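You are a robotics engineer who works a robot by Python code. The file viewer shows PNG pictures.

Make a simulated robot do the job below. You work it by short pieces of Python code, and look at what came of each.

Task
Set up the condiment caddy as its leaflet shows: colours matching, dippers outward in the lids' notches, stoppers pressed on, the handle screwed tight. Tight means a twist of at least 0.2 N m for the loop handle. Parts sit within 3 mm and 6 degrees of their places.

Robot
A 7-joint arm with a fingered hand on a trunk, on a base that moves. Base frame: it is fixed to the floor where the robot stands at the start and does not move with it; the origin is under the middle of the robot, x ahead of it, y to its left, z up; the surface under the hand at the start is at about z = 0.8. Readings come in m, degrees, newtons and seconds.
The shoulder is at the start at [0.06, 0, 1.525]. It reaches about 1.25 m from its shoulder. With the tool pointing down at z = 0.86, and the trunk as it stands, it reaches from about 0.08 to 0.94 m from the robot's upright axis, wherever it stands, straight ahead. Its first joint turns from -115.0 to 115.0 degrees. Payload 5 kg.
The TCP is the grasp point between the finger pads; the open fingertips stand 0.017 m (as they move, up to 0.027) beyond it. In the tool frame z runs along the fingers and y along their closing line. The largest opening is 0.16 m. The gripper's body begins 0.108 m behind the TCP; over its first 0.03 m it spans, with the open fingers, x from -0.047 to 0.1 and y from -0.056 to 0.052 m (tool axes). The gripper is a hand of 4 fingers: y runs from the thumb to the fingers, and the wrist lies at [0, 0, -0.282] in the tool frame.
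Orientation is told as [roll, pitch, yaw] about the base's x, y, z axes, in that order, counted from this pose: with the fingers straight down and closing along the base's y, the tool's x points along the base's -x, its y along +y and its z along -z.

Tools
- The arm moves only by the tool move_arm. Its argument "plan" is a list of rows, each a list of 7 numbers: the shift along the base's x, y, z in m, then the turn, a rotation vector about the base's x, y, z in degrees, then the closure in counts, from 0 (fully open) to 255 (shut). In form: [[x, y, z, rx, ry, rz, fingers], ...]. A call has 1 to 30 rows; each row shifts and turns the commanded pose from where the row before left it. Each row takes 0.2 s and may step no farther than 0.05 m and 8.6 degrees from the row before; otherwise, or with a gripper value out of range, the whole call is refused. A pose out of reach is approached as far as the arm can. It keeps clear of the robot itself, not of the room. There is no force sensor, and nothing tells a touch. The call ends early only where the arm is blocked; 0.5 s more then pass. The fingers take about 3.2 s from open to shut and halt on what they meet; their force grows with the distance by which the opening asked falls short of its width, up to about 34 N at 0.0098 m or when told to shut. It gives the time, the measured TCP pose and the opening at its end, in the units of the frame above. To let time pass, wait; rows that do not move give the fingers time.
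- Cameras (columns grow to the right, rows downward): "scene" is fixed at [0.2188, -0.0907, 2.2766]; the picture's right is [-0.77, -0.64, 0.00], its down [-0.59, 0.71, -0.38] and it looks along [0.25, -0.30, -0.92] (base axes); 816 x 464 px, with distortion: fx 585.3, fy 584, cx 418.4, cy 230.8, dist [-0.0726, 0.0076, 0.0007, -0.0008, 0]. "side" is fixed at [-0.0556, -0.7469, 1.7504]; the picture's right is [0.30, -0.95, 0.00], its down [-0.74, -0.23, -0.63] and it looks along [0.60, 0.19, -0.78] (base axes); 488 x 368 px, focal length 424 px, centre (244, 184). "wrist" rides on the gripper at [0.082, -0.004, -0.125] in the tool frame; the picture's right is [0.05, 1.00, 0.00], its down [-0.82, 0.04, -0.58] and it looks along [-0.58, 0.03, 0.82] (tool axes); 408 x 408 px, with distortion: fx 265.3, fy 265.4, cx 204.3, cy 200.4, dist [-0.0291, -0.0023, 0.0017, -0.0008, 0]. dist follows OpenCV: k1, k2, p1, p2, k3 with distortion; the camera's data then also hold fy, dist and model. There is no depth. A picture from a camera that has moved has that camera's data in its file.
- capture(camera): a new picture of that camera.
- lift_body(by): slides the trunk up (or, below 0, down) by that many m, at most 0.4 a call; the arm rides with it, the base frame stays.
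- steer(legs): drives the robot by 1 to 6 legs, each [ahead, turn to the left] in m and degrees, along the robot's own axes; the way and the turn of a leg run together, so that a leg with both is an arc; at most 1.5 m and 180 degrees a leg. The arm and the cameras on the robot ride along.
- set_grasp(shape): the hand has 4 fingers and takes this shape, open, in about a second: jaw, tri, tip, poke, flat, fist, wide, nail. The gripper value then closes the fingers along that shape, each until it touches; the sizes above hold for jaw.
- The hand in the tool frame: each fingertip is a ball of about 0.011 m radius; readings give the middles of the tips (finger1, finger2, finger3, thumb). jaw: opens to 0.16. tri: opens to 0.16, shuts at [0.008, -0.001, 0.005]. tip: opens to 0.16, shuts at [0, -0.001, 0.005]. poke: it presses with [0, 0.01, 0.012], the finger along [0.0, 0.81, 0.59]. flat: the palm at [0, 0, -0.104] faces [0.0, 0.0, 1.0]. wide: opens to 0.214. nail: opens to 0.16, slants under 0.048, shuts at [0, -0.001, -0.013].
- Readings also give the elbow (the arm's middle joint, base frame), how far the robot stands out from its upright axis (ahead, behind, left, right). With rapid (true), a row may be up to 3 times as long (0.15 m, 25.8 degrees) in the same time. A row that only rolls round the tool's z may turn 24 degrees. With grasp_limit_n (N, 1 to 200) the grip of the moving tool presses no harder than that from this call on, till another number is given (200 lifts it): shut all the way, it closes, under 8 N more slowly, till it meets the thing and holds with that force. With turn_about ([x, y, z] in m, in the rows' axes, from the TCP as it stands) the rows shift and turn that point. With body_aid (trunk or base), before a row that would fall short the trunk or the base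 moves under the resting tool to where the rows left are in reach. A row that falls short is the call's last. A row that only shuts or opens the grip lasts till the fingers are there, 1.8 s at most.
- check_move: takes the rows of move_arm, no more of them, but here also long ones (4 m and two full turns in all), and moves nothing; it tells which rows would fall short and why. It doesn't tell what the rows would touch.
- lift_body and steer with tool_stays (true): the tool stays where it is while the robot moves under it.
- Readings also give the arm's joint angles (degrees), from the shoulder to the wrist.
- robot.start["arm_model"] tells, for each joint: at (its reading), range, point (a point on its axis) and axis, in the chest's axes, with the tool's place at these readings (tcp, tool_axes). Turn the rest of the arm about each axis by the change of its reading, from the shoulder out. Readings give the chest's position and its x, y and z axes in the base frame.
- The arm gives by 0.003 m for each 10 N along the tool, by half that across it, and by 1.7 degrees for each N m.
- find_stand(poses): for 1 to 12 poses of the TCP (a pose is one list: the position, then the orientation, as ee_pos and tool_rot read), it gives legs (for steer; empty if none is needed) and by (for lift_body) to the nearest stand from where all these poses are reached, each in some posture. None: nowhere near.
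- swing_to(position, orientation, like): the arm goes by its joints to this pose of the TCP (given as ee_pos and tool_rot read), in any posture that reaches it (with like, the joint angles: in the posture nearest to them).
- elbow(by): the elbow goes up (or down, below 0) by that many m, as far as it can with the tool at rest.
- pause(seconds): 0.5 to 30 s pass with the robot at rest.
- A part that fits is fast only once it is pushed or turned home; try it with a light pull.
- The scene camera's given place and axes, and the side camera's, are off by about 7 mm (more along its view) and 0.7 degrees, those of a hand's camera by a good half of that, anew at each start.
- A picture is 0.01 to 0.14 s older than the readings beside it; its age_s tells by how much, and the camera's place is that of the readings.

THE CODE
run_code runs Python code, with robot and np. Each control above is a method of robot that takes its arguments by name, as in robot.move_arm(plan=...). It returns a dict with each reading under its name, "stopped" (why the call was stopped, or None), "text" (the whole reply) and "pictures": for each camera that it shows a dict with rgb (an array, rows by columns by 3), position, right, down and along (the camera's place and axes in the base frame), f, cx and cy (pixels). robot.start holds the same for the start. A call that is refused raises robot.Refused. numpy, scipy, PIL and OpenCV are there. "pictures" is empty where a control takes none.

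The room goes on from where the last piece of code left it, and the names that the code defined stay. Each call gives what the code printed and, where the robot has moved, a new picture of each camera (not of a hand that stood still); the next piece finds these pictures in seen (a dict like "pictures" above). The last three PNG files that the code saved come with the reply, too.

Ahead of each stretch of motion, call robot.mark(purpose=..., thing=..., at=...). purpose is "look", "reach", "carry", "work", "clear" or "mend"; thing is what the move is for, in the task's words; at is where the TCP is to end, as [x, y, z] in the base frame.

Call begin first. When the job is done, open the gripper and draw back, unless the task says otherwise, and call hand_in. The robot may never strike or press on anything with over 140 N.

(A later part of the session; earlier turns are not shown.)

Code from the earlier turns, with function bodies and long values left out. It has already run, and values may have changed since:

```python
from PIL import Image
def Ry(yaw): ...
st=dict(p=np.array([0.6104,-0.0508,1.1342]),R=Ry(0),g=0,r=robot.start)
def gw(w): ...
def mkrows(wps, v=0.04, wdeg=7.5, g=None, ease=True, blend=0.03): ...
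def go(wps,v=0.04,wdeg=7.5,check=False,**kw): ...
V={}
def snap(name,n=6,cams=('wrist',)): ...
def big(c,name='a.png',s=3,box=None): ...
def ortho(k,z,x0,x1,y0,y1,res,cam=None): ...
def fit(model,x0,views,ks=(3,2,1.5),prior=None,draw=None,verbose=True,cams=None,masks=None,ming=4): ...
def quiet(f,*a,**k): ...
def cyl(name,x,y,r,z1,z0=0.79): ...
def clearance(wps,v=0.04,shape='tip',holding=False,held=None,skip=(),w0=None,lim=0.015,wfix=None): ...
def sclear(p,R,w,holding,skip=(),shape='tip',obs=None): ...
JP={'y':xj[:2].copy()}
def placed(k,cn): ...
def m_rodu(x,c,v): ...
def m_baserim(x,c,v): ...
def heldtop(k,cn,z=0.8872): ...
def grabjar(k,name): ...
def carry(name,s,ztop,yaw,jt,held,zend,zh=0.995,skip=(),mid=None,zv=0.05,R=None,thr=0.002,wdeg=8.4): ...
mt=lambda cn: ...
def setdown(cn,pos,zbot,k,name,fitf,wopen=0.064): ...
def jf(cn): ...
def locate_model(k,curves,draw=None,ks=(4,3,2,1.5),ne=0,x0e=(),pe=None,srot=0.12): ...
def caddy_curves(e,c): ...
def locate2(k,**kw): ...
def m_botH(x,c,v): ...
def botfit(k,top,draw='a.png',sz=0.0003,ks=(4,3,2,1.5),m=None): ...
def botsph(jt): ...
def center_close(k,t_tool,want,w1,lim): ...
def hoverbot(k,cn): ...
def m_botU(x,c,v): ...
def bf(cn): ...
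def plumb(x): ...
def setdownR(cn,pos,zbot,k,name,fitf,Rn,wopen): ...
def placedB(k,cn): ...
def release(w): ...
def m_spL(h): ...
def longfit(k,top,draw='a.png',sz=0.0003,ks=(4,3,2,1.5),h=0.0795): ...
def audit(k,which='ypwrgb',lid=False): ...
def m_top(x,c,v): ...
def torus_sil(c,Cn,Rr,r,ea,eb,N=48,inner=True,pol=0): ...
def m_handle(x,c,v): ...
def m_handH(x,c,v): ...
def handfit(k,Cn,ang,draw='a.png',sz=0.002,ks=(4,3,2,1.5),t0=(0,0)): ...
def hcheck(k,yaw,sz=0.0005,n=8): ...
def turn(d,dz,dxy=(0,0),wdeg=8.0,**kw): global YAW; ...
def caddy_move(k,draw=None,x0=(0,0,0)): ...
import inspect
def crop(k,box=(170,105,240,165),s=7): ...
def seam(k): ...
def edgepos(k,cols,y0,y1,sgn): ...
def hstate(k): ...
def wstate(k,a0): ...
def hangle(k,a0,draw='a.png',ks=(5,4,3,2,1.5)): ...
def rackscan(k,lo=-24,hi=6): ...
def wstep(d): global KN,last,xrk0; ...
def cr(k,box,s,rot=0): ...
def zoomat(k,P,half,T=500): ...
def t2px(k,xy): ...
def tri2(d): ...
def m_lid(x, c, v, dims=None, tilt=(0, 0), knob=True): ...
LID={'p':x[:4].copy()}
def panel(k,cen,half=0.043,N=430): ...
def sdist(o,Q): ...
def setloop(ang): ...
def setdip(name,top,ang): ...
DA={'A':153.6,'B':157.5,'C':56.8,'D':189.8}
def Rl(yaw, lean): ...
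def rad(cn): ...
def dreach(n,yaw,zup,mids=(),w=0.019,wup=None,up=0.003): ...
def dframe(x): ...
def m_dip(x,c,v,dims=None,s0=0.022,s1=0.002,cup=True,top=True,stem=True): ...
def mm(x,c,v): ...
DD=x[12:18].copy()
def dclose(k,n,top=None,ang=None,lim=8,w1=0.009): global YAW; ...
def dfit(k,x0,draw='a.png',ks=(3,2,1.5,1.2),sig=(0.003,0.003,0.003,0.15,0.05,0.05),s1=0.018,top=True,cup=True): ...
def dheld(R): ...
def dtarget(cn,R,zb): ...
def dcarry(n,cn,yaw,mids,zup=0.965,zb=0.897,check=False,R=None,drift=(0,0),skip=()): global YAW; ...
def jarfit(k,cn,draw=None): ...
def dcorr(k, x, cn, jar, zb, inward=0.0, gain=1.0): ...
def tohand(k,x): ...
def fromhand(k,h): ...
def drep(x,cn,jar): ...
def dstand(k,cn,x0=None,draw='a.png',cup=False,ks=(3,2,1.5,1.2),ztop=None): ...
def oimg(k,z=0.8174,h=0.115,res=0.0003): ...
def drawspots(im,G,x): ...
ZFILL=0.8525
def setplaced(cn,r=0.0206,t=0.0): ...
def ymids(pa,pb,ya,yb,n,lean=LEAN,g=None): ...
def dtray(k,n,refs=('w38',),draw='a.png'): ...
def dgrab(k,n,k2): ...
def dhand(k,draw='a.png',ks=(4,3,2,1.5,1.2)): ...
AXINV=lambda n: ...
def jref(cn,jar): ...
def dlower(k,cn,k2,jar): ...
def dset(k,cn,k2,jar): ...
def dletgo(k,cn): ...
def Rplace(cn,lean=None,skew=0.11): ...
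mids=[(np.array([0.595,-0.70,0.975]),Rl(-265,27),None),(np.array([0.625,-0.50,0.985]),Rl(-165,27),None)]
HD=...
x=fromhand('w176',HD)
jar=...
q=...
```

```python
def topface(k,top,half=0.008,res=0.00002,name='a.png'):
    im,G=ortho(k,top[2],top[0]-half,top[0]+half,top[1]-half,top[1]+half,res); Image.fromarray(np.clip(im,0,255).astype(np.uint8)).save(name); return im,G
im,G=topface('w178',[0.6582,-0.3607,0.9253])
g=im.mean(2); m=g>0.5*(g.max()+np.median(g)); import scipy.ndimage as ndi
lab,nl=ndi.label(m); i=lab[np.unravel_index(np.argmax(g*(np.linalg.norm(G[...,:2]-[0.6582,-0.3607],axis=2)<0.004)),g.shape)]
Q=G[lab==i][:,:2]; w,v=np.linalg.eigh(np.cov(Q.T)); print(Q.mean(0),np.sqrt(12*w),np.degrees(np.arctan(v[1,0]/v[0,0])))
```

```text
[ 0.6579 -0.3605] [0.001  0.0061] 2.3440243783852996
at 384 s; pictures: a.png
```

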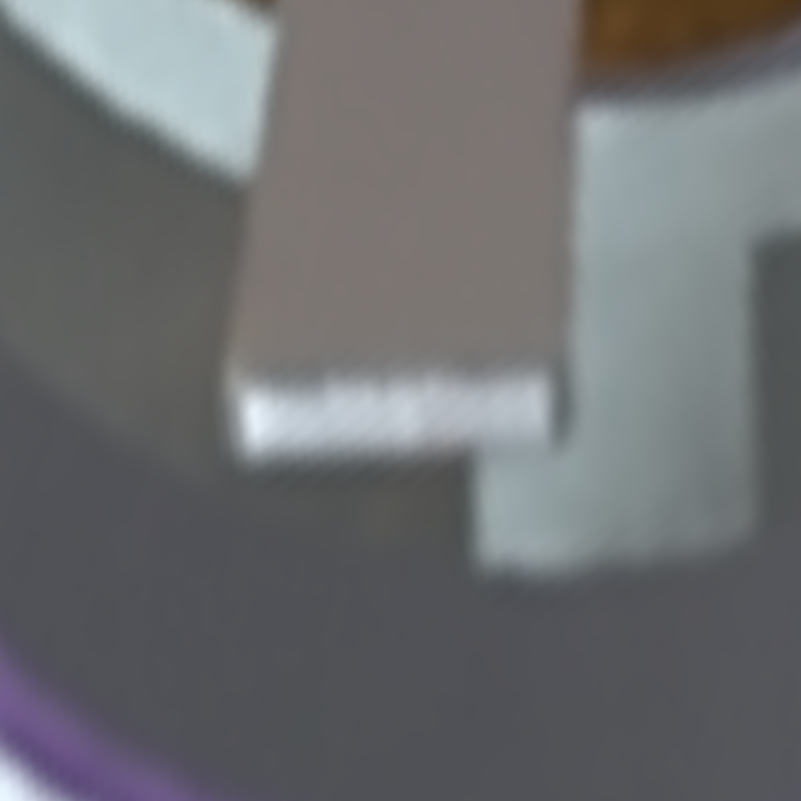

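```python
setplaced('y',0.0212,0.0004)
mids=[(np.array([0.624,-0.475,0.985]),Rl(-158,27),gw(0.019)),(np.array([0.60,-0.62,0.99]),Rl(-205,27),None)]
wp,vv=dreach('D',DA['D']-450,0.955,mids=mids)
c=clearance(wp,vv)
if c>0.003 and 'every row' in robot.check_move(plan=mkrows(wp,vv,8.4)[0][:30])['text']:
    go(wp,vv,wdeg=8.4); YAW=DA['D']-450
    snap('w179',n=8); locate2('w179'); dtray('w179','D',refs=('w155','w18','w152'))
```

```text
rows 25 clear: {'jy': (13.2, 0, [0.0, -0.02, 0.004]), 'loop': (9.7, 1, [0.0, -0.054, -0.056]), 'dD': (8.1, 24, [0.0, -0.022, 0.004]), 'Dy': (5.3, 0, [0.0, -0.02, 0.004])}
t 389.3 stop None pos [0.5405, -0.824, 0.8746] rot [0.1, -27.0, 97.9] w 0.018 | cmd [ 0.5412 -0.824   0.8716] [  0.  -27.   97.7]
  tips [[0.0299, 0.1247, -0.0143], [-0.0001, 0.0205, 0.0067], [-0.0306, 0.1253, -0.0149], [0.0001, -0.0227, 0.004]] J [-20.1, 81.8, -55.5, 84.3, 75.4, 84.0, 88.3] elb [0.4764, -0.5616, 1.3683]
w179 n 145 mad mm 0.06 d [0.5 0.1 0.1] [ 0.02  0.02 -0.01] sd [0.17 0.09 0.08] | true-cmd [0.2 0.6 2. ] [-0.1   0.13  0.03]
D moved [-0.3  0.1] bearing 189.5 (was 187.7) | this view alone [-0.4  0.2] 189.8
at 389 s; pictures: scene, wrist, side, a.png
```

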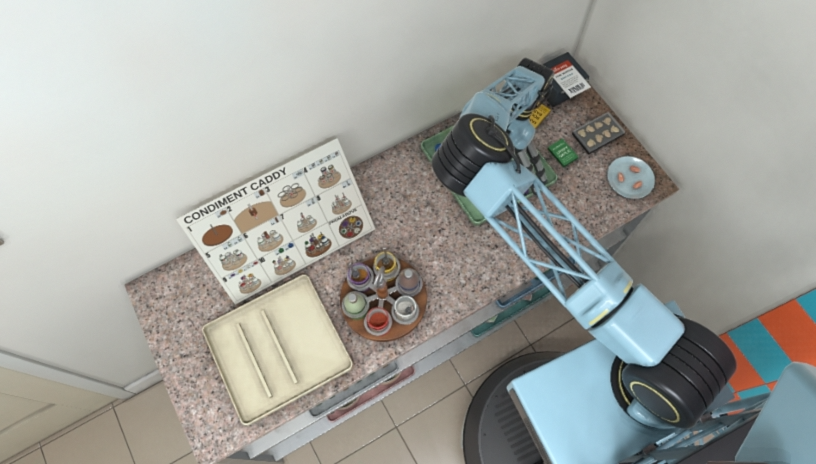

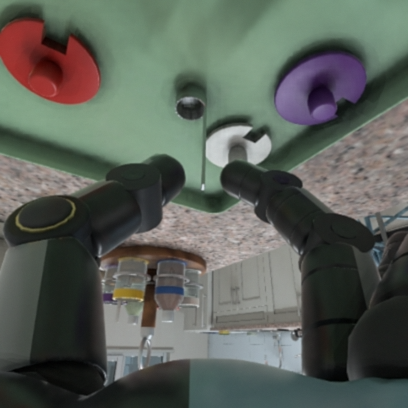

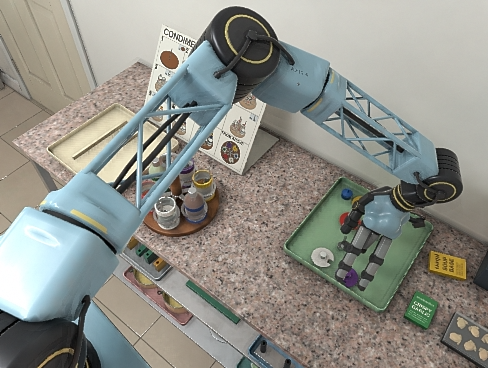

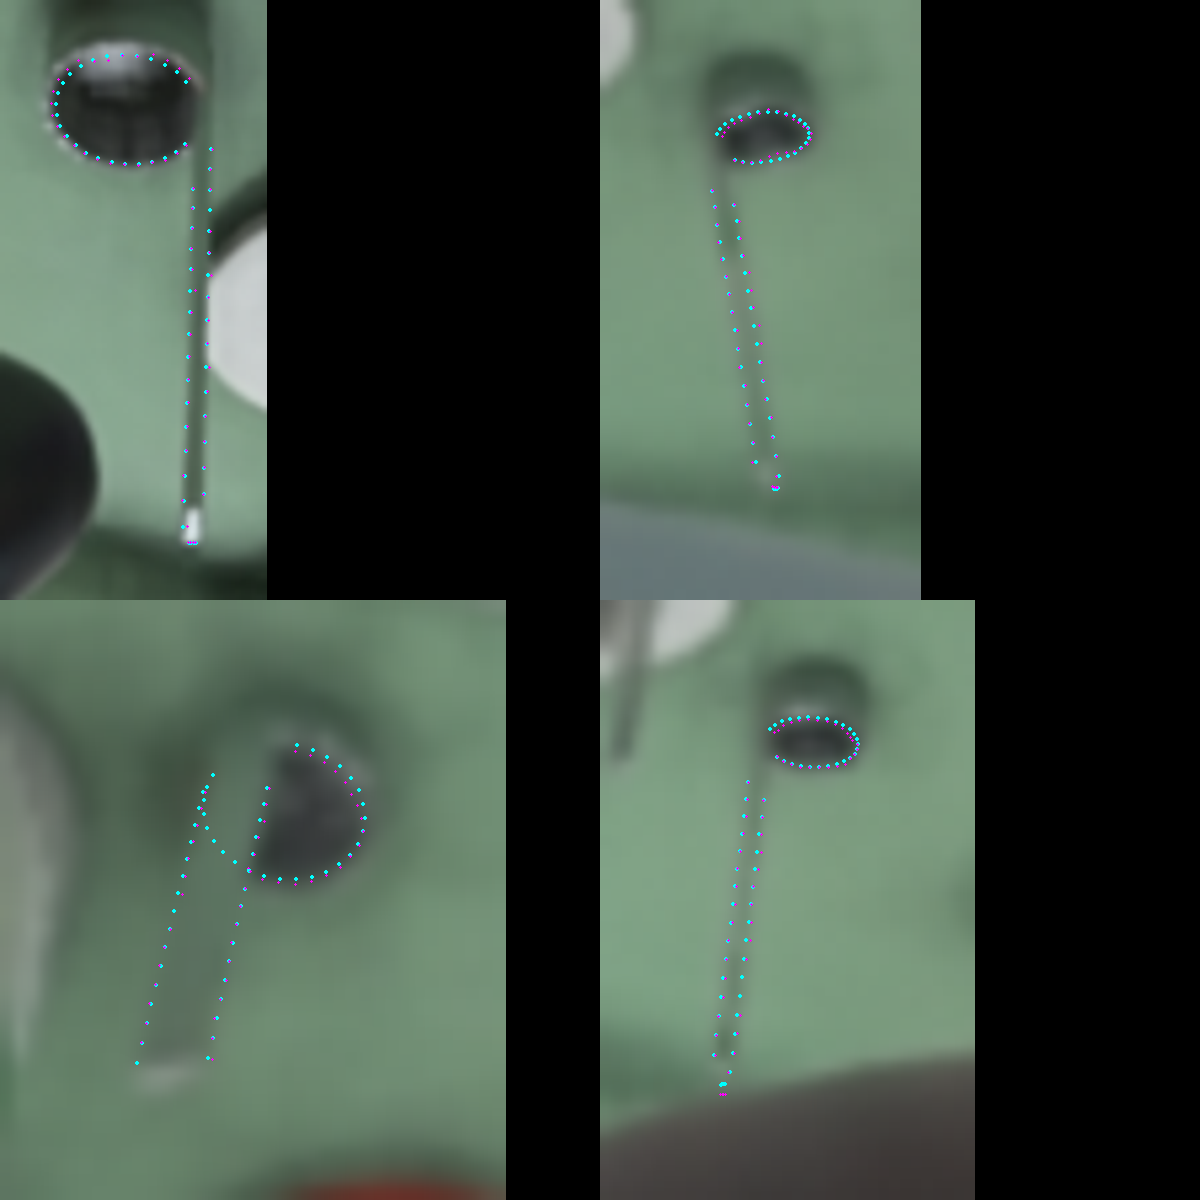

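```python
dgrab('w179','D','w180')
def chkpath(wp):
    rows=mkrows(wp,0.12,25,ease=False)[0]; print(len(rows),robot.check_move(plan=rows[:30])['text'][:700])
R=Rplace('r'); tg=dtarget('r',R,0.893); tg2=dtarget('r',R,ZFILL)
m1=[(np.array([0.53,-0.78,0.975]),Rl(-268,27),None),(np.array([0.445,-0.50,1.0]),Rl(-300,27),None),(np.array([0.455,-0.33,1.01]),Rl(-322,27),None)]
chkpath([(np.r_[st['p'][:2],0.953],None,None)]+m1+[(tg+[0,0,0.02],R,None),(tg2,None,None)])
m2=[(np.array([0.535,-0.79,0.97]),Rl(-235,27),None),(np.array([0.49,-0.65,0.99]),Rl(-120,27),None),(np.array([0.44,-0.48,1.01]),Rl(-20,27),None),(np.array([0.455,-0.33,1.01]),Rl(20,27),None)]
chkpath([(np.r_[st['p'][:2],0.953],None,None)]+m2+[(tg+[0,0,0.02],R,None),(tg2,None,None)])
```

```text
corr [-0.5 -0.5 -5. ] 1.8
t 390.2 stop None pos [0.5394, -0.8231, 0.87] rot [0.2, -26.9, 99.3] w 0.0132 | cmd [ 0.5407 -0.8245  0.8667] [  0.  -27.   99.5]
  tips [[0.0308, 0.124, -0.0143], [-0.0003, 0.0161, 0.0062], [-0.0306, 0.1253, -0.0149], [-0.0002, -0.0202, 0.0043]] J [-19.9, 82.2, -55.4, 83.6, 74.9, 83.9, 87.4] elb [0.4736, -0.5658, 1.3641]
t 391.3 stop None pos [0.5394, -0.8231, 0.8701] rot [0.2, -26.9, 99.3] w 0.0004 | cmd [ 0.5407 -0.8245  0.8667] [  0.  -27.   99.5]
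  tips [[0.0293, 0.122, -0.0114], [0.0009, 0.0089, 0.0055], [-0.0294, 0.1222, -0.0115], [0.0006, -0.0137, 0.0046]] J [-20.0, 82.2, -55.4, 83.6, 74.9, 83.9, 87.4] elb [0.4736, -0.5658, 1.3641]
w180 n 136 mad mm 0.05 d [ 0.9  0.6 -1. ] [-0.06  0.05  0.01] sd [0.18 0.08 0.1 ] | true-cmd [0.2 0.3 2.5] [-0.13  0.12 -0.21]
  gd,e,t [10.1  0.2 -0.6]
9 every row is in reach
fingertips at the last pose, as now bent (base frame): [[0.417, -0.207, 0.93], [0.511, -0.279, 0.917], [0.462, -0.179, 0.958], [0.523, -0.298, 0.916]]
16 would fall short: row 12, 13, 14 (row 12: joint 4 at its end (1 is at the shoulder); short by 0.022 m and 12.0 degrees; another posture of the arm reaches the last pose; with body_aid the robot looks for a place from which the rows are in reach)
fingertips at the last pose, as now bent (base frame): [[0.417, -0.207, 0.93], [0.511, -0.279, 0.917], [0.462, -0.178, 0.958], [0.523, -0.298, 0.916]]
at 391 s; pictures: scene, wrist, side
```

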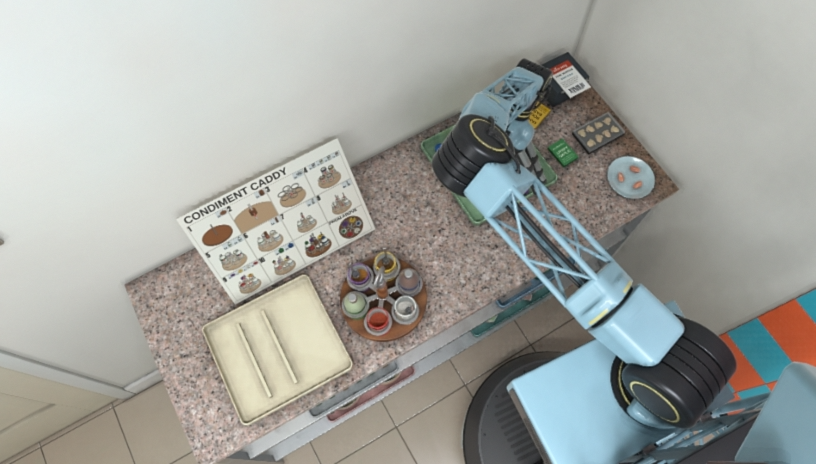

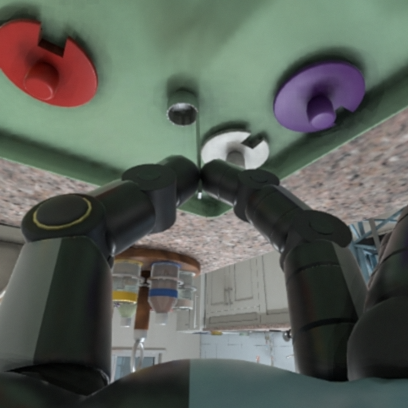

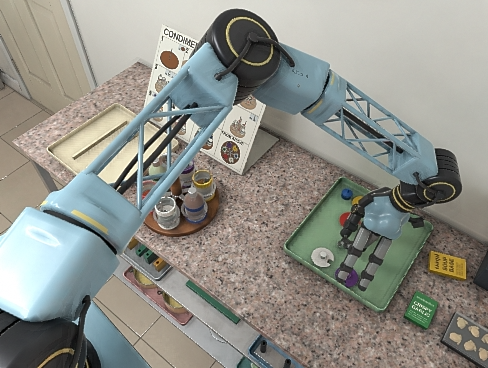

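```python
mids=[(np.array([0.53,-0.78,0.98]),Rl(-268,27),None),(np.array([0.47,-0.50,1.025]),Rl(-302,27),None),(np.array([0.49,-0.33,1.025]),Rl(-323,27),None)]
R=Rplace('r'); tg=dtarget('r',R,0.893)
wp=[(np.r_[st['p'][:2],0.953],None,None)]+mids+[(tg+np.r_[rad('r')[0]*0.008,0.02],R,None),(tg,None,None),(dtarget('r',R,ZFILL),None,None)]
t=robot.check_move(plan=mkrows(wp,0.046,8.4)[0][:30])['text']; print(t)
if 'every row' in t and dcarry('D','r',-327.5,mids,R=R,zb=0.893):
    print(st['r']['text'])
    snap('w181',n=8); locate2('w181'); big(V['w181'],'b.png',6,(120,60,290,230))
    xd=dhand('w181'); jar=jarfit('w181','r'); drep(xd,'r',jar); HD=tohand('w181',xd)
```

```text
every row is in reach
fingertips at the last pose, as now bent (base frame): [[0.417, -0.207, 0.93], [0.511, -0.279, 0.917], [0.462, -0.178, 0.958], [0.523, -0.298, 0.916]]
rows 21 clear: {'jr': (3.8, 20, [0.025, -0.015, 0.053]), 'loop': (12.9, 20, [0.0, -0.05, -0.056])}
t 396.1 stop None pos [0.5107, -0.287, 0.9621] rot [6.5, -26.8, 32.6] w 0.0 | cmd [ 0.5137 -0.2891  0.9591] [  6.3 -27.   32.5]
  tips [[0.0306, 0.0951, 0.0048], [-0.0004, 0.007, 0.0063], [-0.0305, 0.0954, 0.005], [0.0008, -0.0121, 0.003]] J [-81.7, 56.7, -48.9, 133.9, 120.4, 54.6, 148.3] elb [0.2616, -0.137, 1.5684]
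time_s: 396.1
ee_pos: [0.5107, -0.287, 0.9621]
tool_rot: [6.5, -26.8, 32.6]
grip_width: 0.0
shape: tip
fingertips: [[0.0306, 0.0951, 0.0048], [-0.0004, 0.007, 0.0063], [-0.0305, 0.0954, 0.005], [0.0008, -0.0121, 0.003]]
joint angles: [-81.7, 56.7, -48.9, 133.9, 120.4, 54.6, 148.3]
elbow: [0.2616, -0.137, 1.5684]
joints allow a turn about the tool's z of: [90.0, -190.0]
trunk travel left (down, up): [-0.675, 0.315]
robot x, y, heading: [-0.0677, -0.4462, -26.3]
stands out: [0.511, 0.31, 0.518, 0.35]
chest position: [-0.067, -0.4448, 1.3198]
chest axes: [[0.8939, -0.4482, -0.0002], [0.4482, 0.8939, -0.0003], [0.0003, 0.0002, 1.0]]
w181 n 30 mad mm 0.09 d [0.8 0.1 0. ] [-0.13  0.01 -0.13] sd [0.16 0.25 0.65] | true-cmd [-2.7  2.6  3.8] [0.01 0.23 0.15]
  in hand: skew 7.6 swing 0.0 gd,e,t [10.1 -0.3 -0.6]
  jar r seen-known [-0.8 -0.5] to spot [-0.2 -0.3]
  dipper r bearing err -0.5 lean out 1.1 ccw -0.2 stem r,t 22.0 -0.2 cup r,t 12.6 -0.2 foot z 0.8965
at 396 s; pictures: scene, wrist, side, b.png, a.png
```

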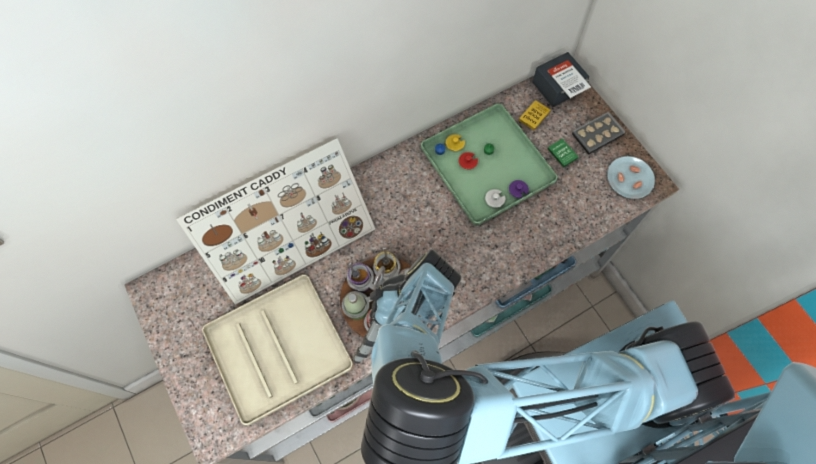

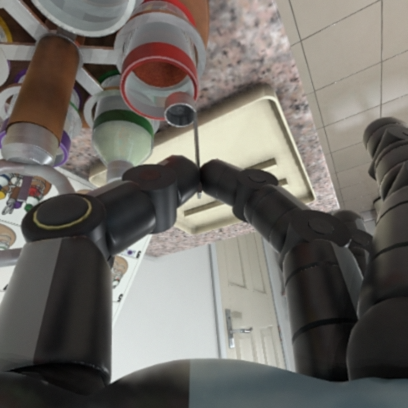

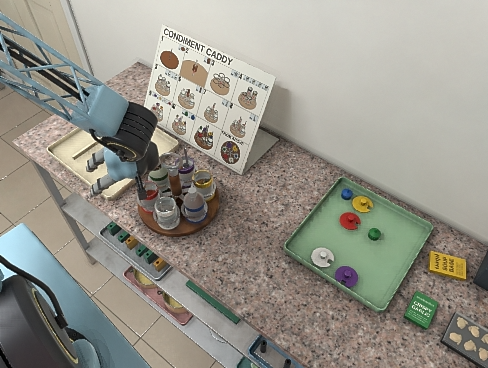

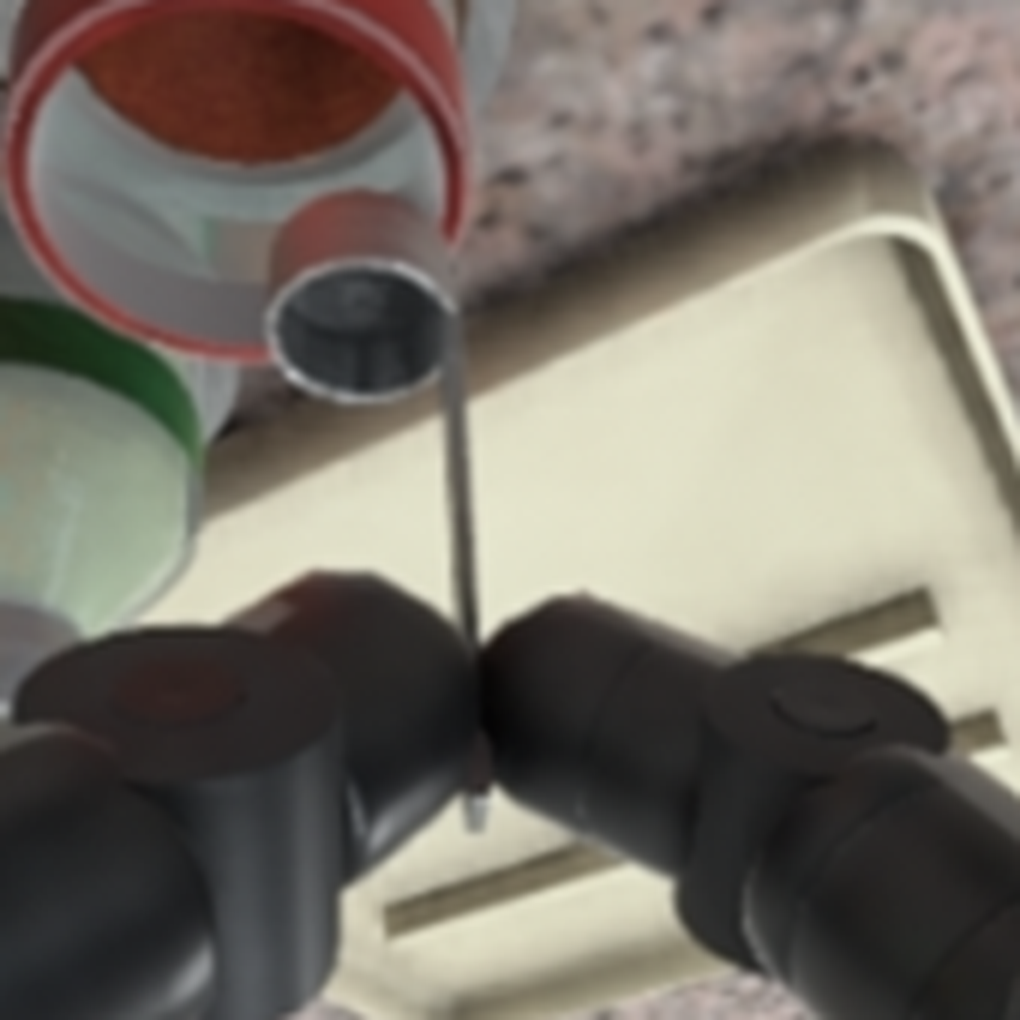

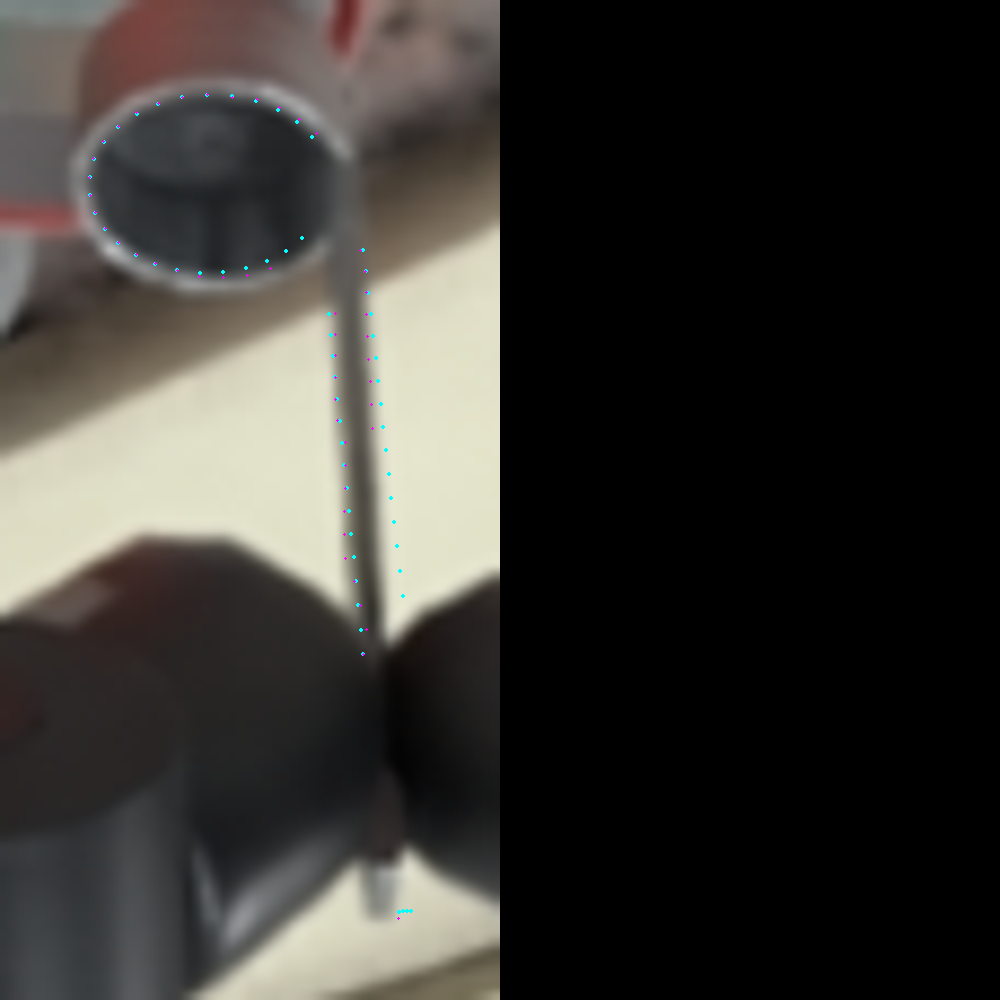

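```python
src=inspect.getsource(dhand).replace('[0.05,0.002,0.00015,0.0002,0.00015]','[0.05,0.002,0.00015,0.002,0.00015]').replace('q0=np.array([0.11,0,GRAB[0],0,GRAB[2]])','q0=np.array([0.11,0,GRAB[0],-0.001,GRAB[2]])'); exec(src)
xd=dhand('w181'); drep(xd,'r',jar); HD=tohand('w181',xd)
jar=dlower('w181','r','w182',jar)
```

```text
in hand: skew 5.5 swing -0.0 gd,e,t [10.3 -1.7 -0.6]
  dipper r bearing err 0.5 lean out -0.9 ccw -0.2 stem r,t 22.9 -0.3 cup r,t 13.3 -0.4 foot z 0.8963
rows 6 clear: {'jr': (14.5, 5, [0.0, -0.012, 0.004]), 'loop': (10.1, 3, [0.0, -0.05, -0.056])}
t 397.8 stop None pos [0.5134, -0.2897, 0.9227] rot [5.5, -27.0, 32.6] w 0.0 | cmd [ 0.5145 -0.2919  0.9196] [  5.3 -27.2  32.4]
  tips [[0.0306, 0.0951, 0.0048], [-0.0004, 0.007, 0.0063], [-0.0305, 0.0954, 0.005], [0.0008, -0.0121, 0.003]] J [-80.9, 62.1, -46.6, 132.5, 126.3, 56.1, 145.7] elb [0.2787, -0.1219, 1.5293]
w182 n 15 mad mm 0.06 d [-0.   0.5  0.3] [0.03 0.02 0.01] sd [0.42 0.54 0.7 ] | true-cmd [-0.8  1.8  2.2] [-0.04  0.33  0.2 ]
w182 model d [0.3 0.3 1.5] [ 0.18  0.26 -0.09] | true-cmd [-0.4  1.5  3.4] [0.0161]
  jar r seen-known [-0.3 -0.4] to spot [ 0.3 -0.1]
  dipper r bearing err -0.0 lean out -0.3 ccw -0.2 stem r,t 17.2 -0.3 cup r,t 7.9 -0.2 foot z 0.8565
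at 398 s; pictures: scene, wrist, side, a.png, b.png
```

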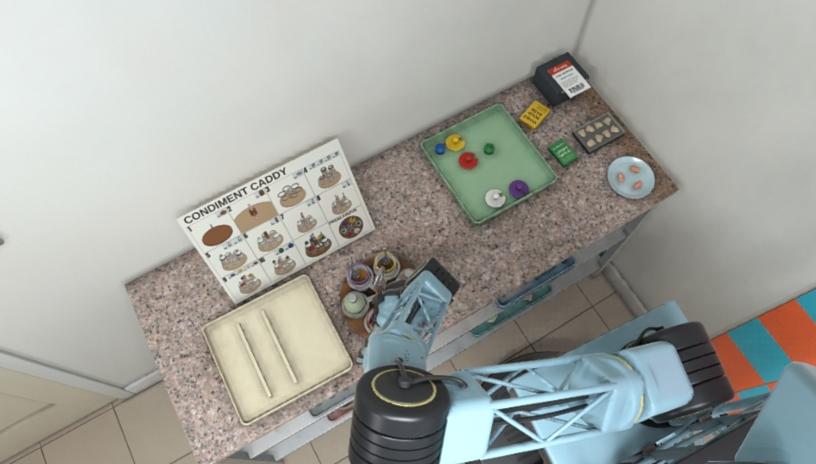

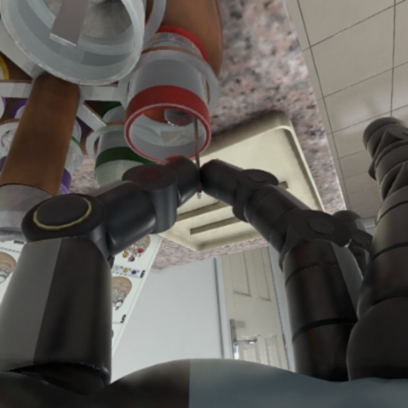

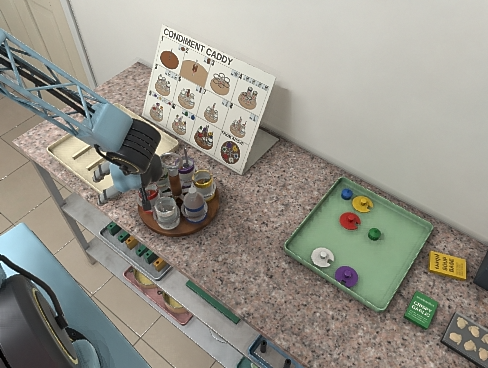

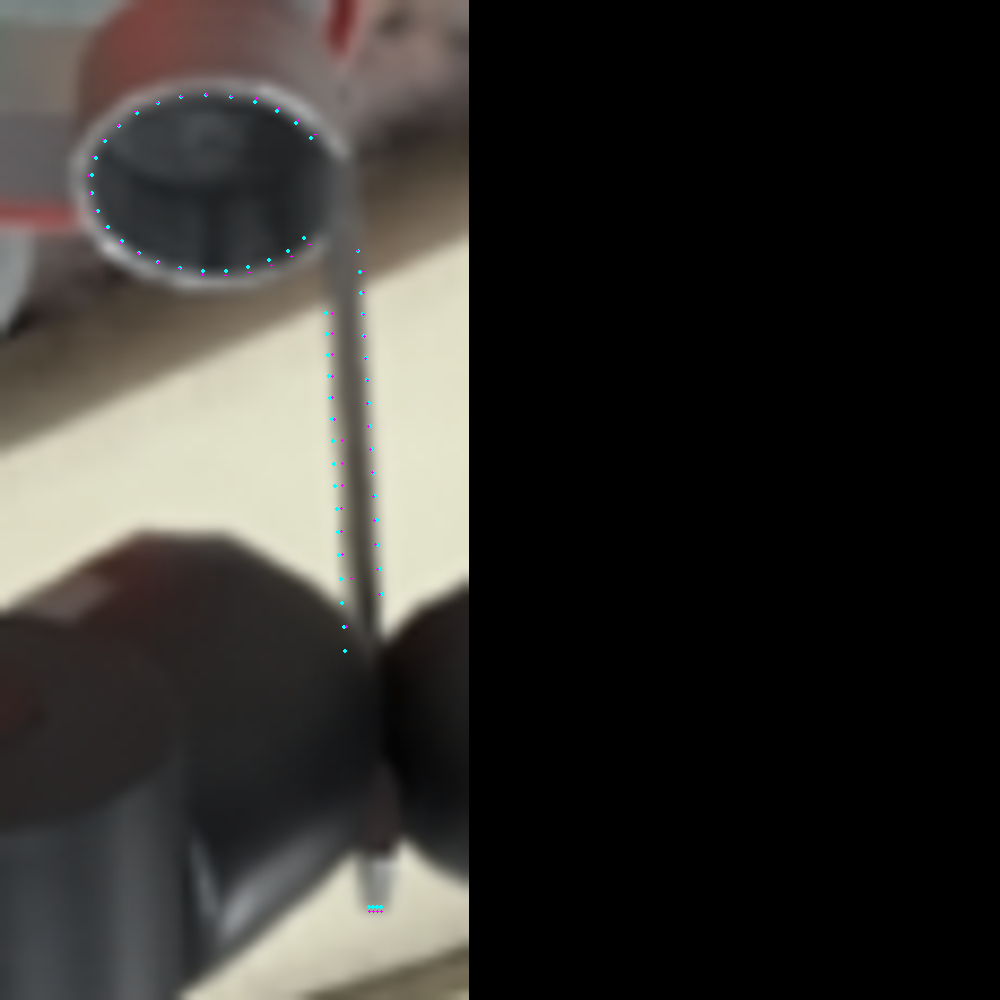

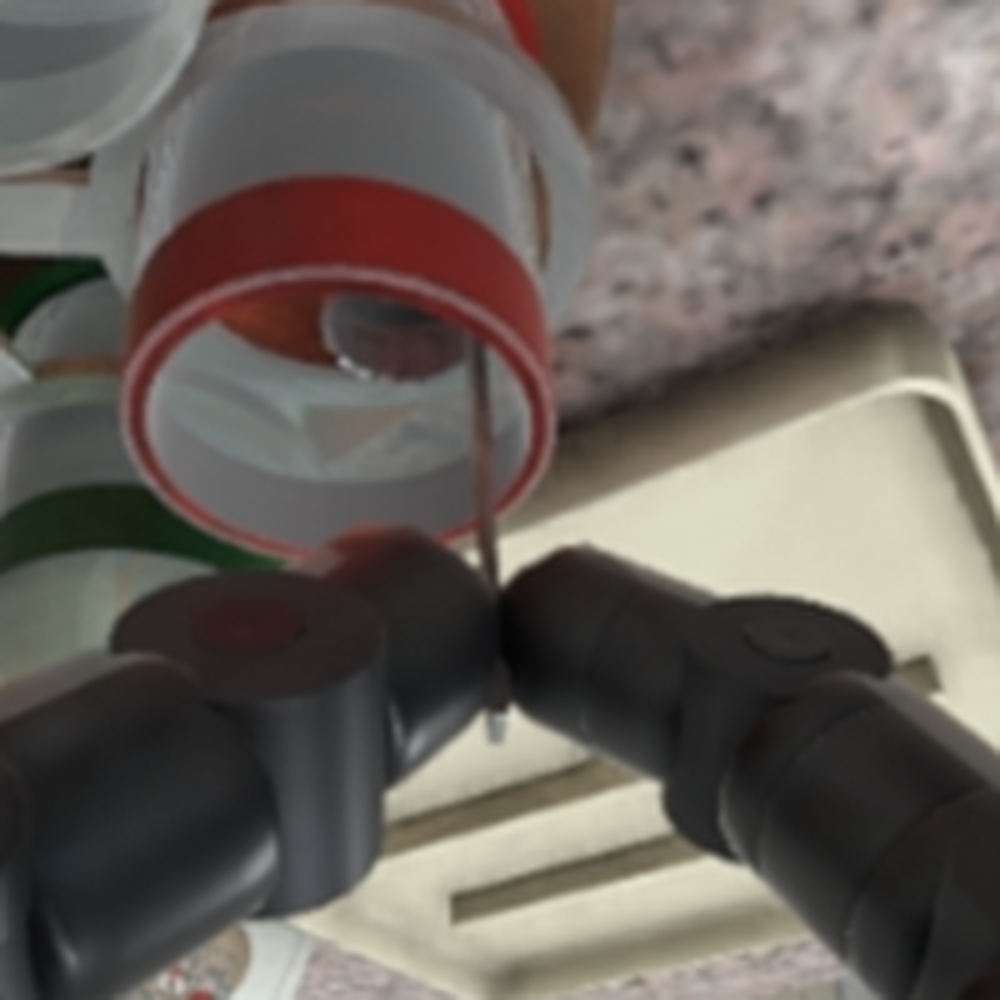

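```python
RS=0.0198; jar=dset('w182','r','w183',jar); RS=0.0202
x=fromhand('w183',HD); er,a=rad('r'); dv=x[:2]-jref('r',jar)-RS*er; print(dv*1000)
if np.linalg.norm(dv)<0.0013 and abs(x[2]-DD[2]-ZFILL)<0.0013:
    JP['r']=(JP['r']+jar)/2
    xs=dletgo('w184','r'); Image.fromarray(np.hstack([crop(k,(150,90,230,210),8) for k in ('w183','w184')])).save('b.png')
```

```text
t 398.7 stop None pos [0.5134, -0.2885, 0.9196] rot [5.5, -27.0, 32.6] w 0.0001 | cmd [ 0.5123 -0.29    0.9156] [  5.3 -27.2  32.4]
  tips [[0.0306, 0.0951, 0.0048], [-0.0004, 0.007, 0.0063], [-0.0305, 0.0954, 0.005], [0.0008, -0.0121, 0.003]] J [-80.9, 62.5, -46.1, 132.4, 127.1, 56.1, 145.4] elb [0.2798, -0.1191, 1.5272]
w183 n 15 mad mm 0.06 d [0.  0.3 0.2] [0.02 0.02 0.02] sd [0.42 0.53 0.7 ] | true-cmd [-0.   2.3  1.7] [-0.07  0.17  0.04]
w183 model d [0.3 0.2 1.5] [0.03 0.2  0.  ] | true-cmd [0.3 2.1 3. ] [0.0162]
  jar r seen-known [-0.6 -0.2] to spot [-0.  0.]
  dipper r bearing err -0.1 lean out -0.0 ccw -0.1 stem r,t 19.6 -0.7 cup r,t 10.1 -0.6 foot z 0.8522
[1.2584 0.072 ]
t 399.3 stop None pos [0.5132, -0.2884, 0.9198] rot [5.5, -27.0, 32.6] w 0.0 | cmd [ 0.5123 -0.29    0.9156] [  5.3 -27.2  32.4]
  tips [[0.0297, 0.0982, 0.0028], [-0.0002, 0.0084, 0.0056], [-0.0301, 0.0983, 0.0036], [0.0008, -0.0121, 0.003]] J [-80.9, 62.4, -46.1, 132.4, 127.0, 56.1, 145.4] elb [0.2798, -0.1191, 1.5272]
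t 401.0 stop None pos [0.5133, -0.2883, 0.9191] rot [5.5, -27.0, 32.6] w 0.0131 | cmd [ 0.5123 -0.29    0.9156] [  5.3 -27.2  32.4]
  tips [[0.0297, 0.1244, -0.0152], [-0.0001, 0.0173, 0.007], [-0.0301, 0.1209, -0.0119], [-0.0004, -0.0206, 0.0031]] J [-80.9, 62.5, -46.1, 132.4, 127.1, 56.1, 145.4] elb [0.2794, -0.1199, 1.5255]
w184 n 15 mad mm 0.06 d [0.  0.4 0.1] [0.02 0.02 0.02] sd [0.42 0.53 0.7 ] | true-cmd [-0.1  2.5  1.3] [-0.08  0.21  0.05]
w184 model d [0.3 0.2 1.5] [ 0.04  0.12 -0.07] | true-cmd [0.2 2.3 2.6] [0.0159]
  dipper r bearing err -0.2 lean out 0.0 ccw 0.0 stem r,t 19.7 -1.1 cup r,t 10.2 -1.1 foot z 0.8525
at 401 s; pictures: scene, wrist, side, a.png, b.png
```

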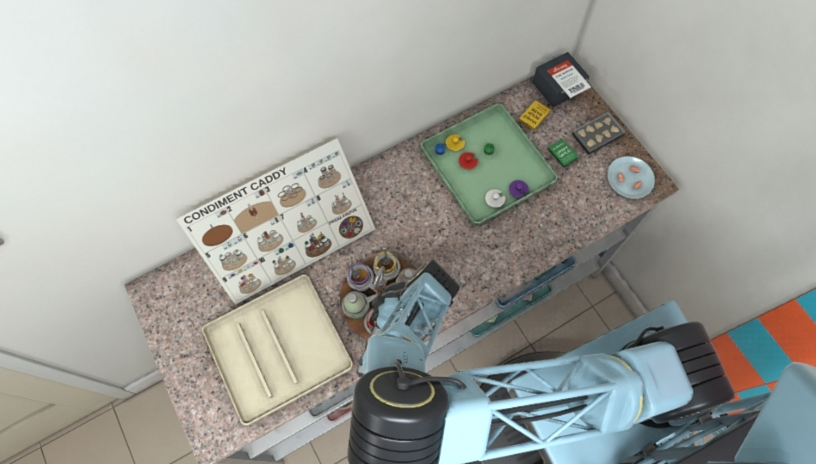

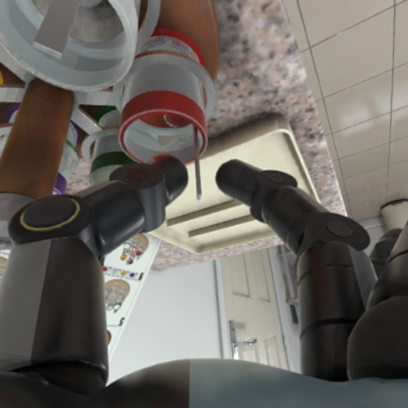

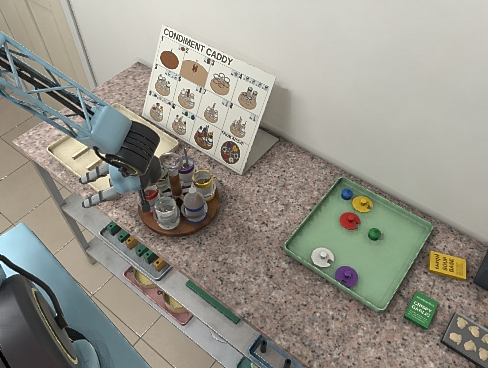

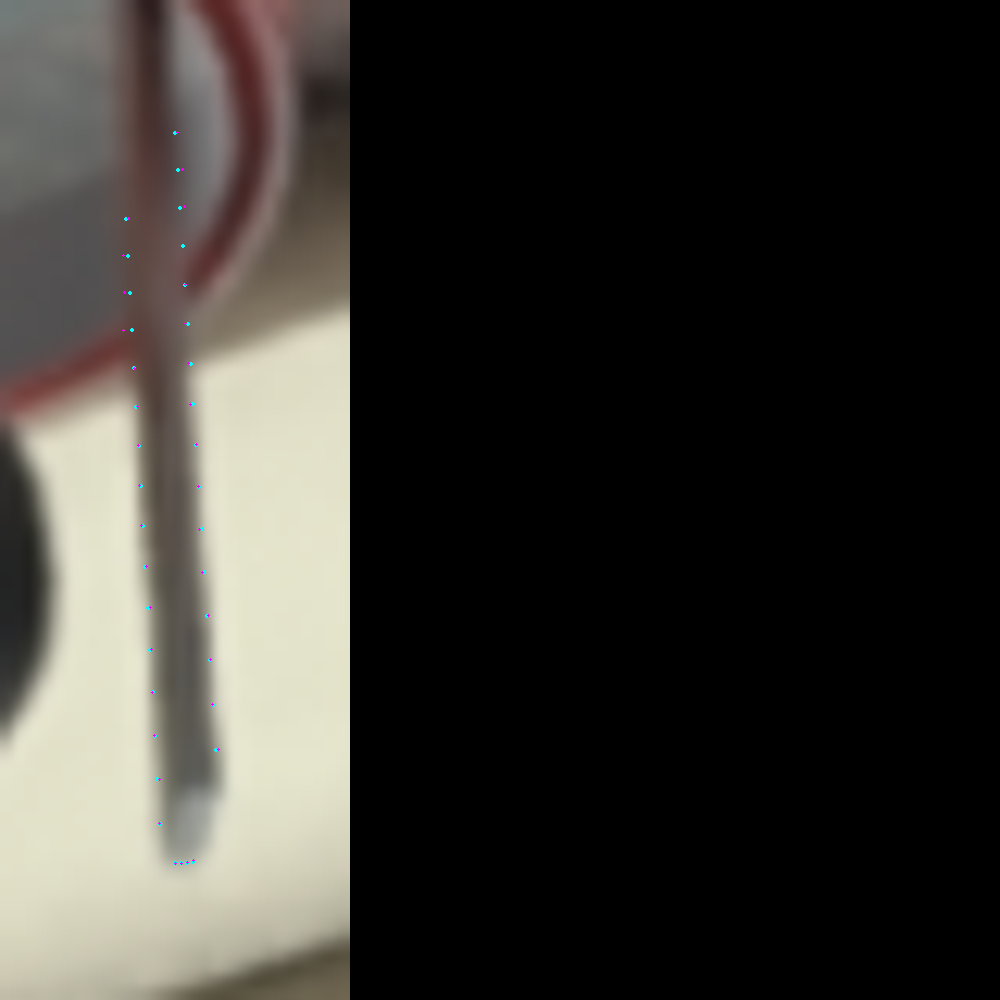

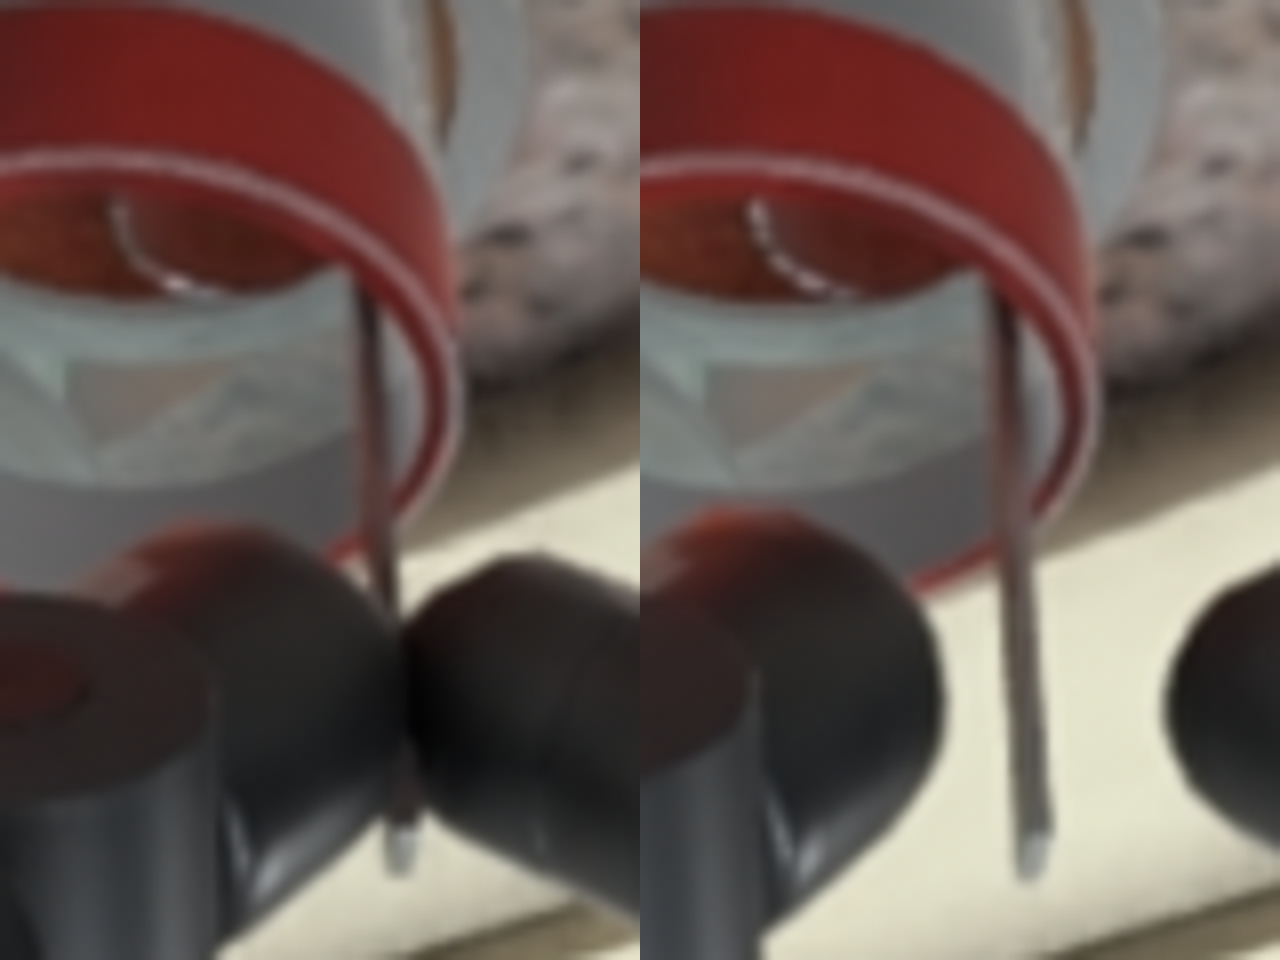

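```python
setplaced('r',0.0197,-0.001); LEAN=0
er,a=rad('w'); im,G=topface('w184',np.r_[JP['w']+0.0206*er,0.9253],name='a.png')
# lids: joint refit with the newer views
for cn,vs in [('r',['w179','w38','w18','w161']),('y',['w18','w38','w20','w161']),('w',['w18','w34','w179','w167']),('p',['w20','w179','w161','w34'])]:
    x=quiet(fit,lambda x,c,v:m_lid(x,c,v),LID[cn],vs,ks=(3,2,1.5),ming=2); LID[cn]=x; print(cn,x[:3].round(4),np.degrees(x[3]).round(1))
    cyl('l'+cn,x[0],x[1],0.0276,0.8105); cyl('l'+cn+'k',x[0],x[1],0.0075,0.827)
T=[zoomat(k,P_,h,500) for k,P_,h in [('w43',[0.612,-0.902,0.82],30),('w24',[0.612,-0.902,0.82],36),('w30',[0.612,-0.902,0.82],26),('w43',[0.722,-0.81,0.82],28),('w161',[0.722,-0.81,0.82],18),('w20',[0.722,-0.81,0.82],18)]]
Image.fromarray(np.vstack([np.hstack(T[i:i+3]) for i in (0,3)])).save('b.png')
ZLID=0.8872+0.003
for cn in 'rywp':
    er,a=rad(cn); na=np.degrees(LID[cn][3]); s=''
    for rel in range(-180,180,15):   # tool x bearing minus notch bearing
        yt=na+rel-180; yc=a+rel-180
        pt=np.r_[LID[cn][:2],0.8275]; pc=np.r_[JP[cn],ZLID+0.0175]
        sk=['l'+cn,'l'+cn+'k','gfloor','table']
        ct=min(sclear(pt,Ry(yt),0.012,'both',sk),sclear(pt,Ry(yt),0.032,False,sk))
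        sk=['j'+cn]
        cc=min(min(sclear(pc+[0,0,dz],Ry(yc),0.012,'both',sk) for dz in (0,0.02,0.045)),sclear(pc,Ry(yc),0.026,'both',sk))
        if min(ct[0],cc[0])>-0.003: s+='\n   rel %d tray yaw %.0f: %.0f %s | caddy yaw %.0f: %.0f %s'%(rel,yt,ct[0]*1000,ct[1],yc,cc[0]*1000,cc[1])
    print(cn,s)
```

```text
r [ 0.6361 -0.8308  0.8095] -110.5
y [ 0.701  -0.8558  0.8101] -108.3
w [ 0.5054 -0.7806  0.8102] -111.2
p [ 0.4705 -0.8455  0.81  ] 163.5
r 
   rel -150 tray yaw -440: -2 sb | caddy yaw -208: -1 Dw
   rel -30 tray yaw -320: 5 gL | caddy yaw -88: 4 Dr
   rel -15 tray yaw -305: 6 lwk | caddy yaw -73: 1 bg2
   rel 0 tray yaw -290: 6 ly | caddy yaw -58: 4 bg2
   rel 15 tray yaw -275: 6 lwk | caddy yaw -43: 8 Dr
   rel 30 tray yaw -260: 11 ly | caddy yaw -28: 4 Dr
   rel 45 tray yaw -245: 17 ly | caddy yaw -13: -0 Dr
   rel 135 tray yaw -155: 10 gB | caddy yaw 77: 2 Dr
   rel 150 tray yaw -140: 3 gB | caddy yaw 92: 6 Dr
   rel 165 tray yaw -125: 1 gB | caddy yaw 107: 8 Dw
y 
   rel -30 tray yaw -318: 2 gB | caddy yaw 92: 4 Dy
   rel -15 tray yaw -303: -0 gB | caddy yaw 107: -1 bb3
   rel 0 tray yaw -288: -1 gB | caddy yaw 122: 3 bb2
   rel 45 tray yaw -243: 4 sg | caddy yaw 167: 2 Dy
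w 
   rel -180 tray yaw -471: -2 gF | caddy yaw -178: 3 bb2
   rel -165 tray yaw -456: -1 gF | caddy yaw -163: -2 bb3
   rel -150 tray yaw -441: 1 gF | caddy yaw -148: 4 Dw
   rel -30 tray yaw -321: 2 gF | caddy yaw -28: -2 loop
   rel -15 tray yaw -306: -1 gF | caddy yaw -13: 4 jr
   rel 15 tray yaw -276: -1 gF | caddy yaw 17: 10 Dw
   rel 30 tray yaw -261: 1 gF | caddy yaw 32: 6 Dw
   rel 135 tray yaw -156: 6 gF | caddy yaw 137: 1 Dw
   rel 150 tray yaw -141: 2 gF | caddy yaw 152: 5 Dw
   rel 165 tray yaw -126: -1 gF | caddy yaw 167: 9 Dw
p 
   rel -150 tray yaw -167: -1 gR | caddy yaw -328: 4 Dp
   rel -15 tray yaw -32: 3 lw | caddy yaw -193: 5 jy
   rel 15 tray yaw -2: 2 lw | caddy yaw -163: 6 Dy
at 401 s; pictures: a.png, b.png
```

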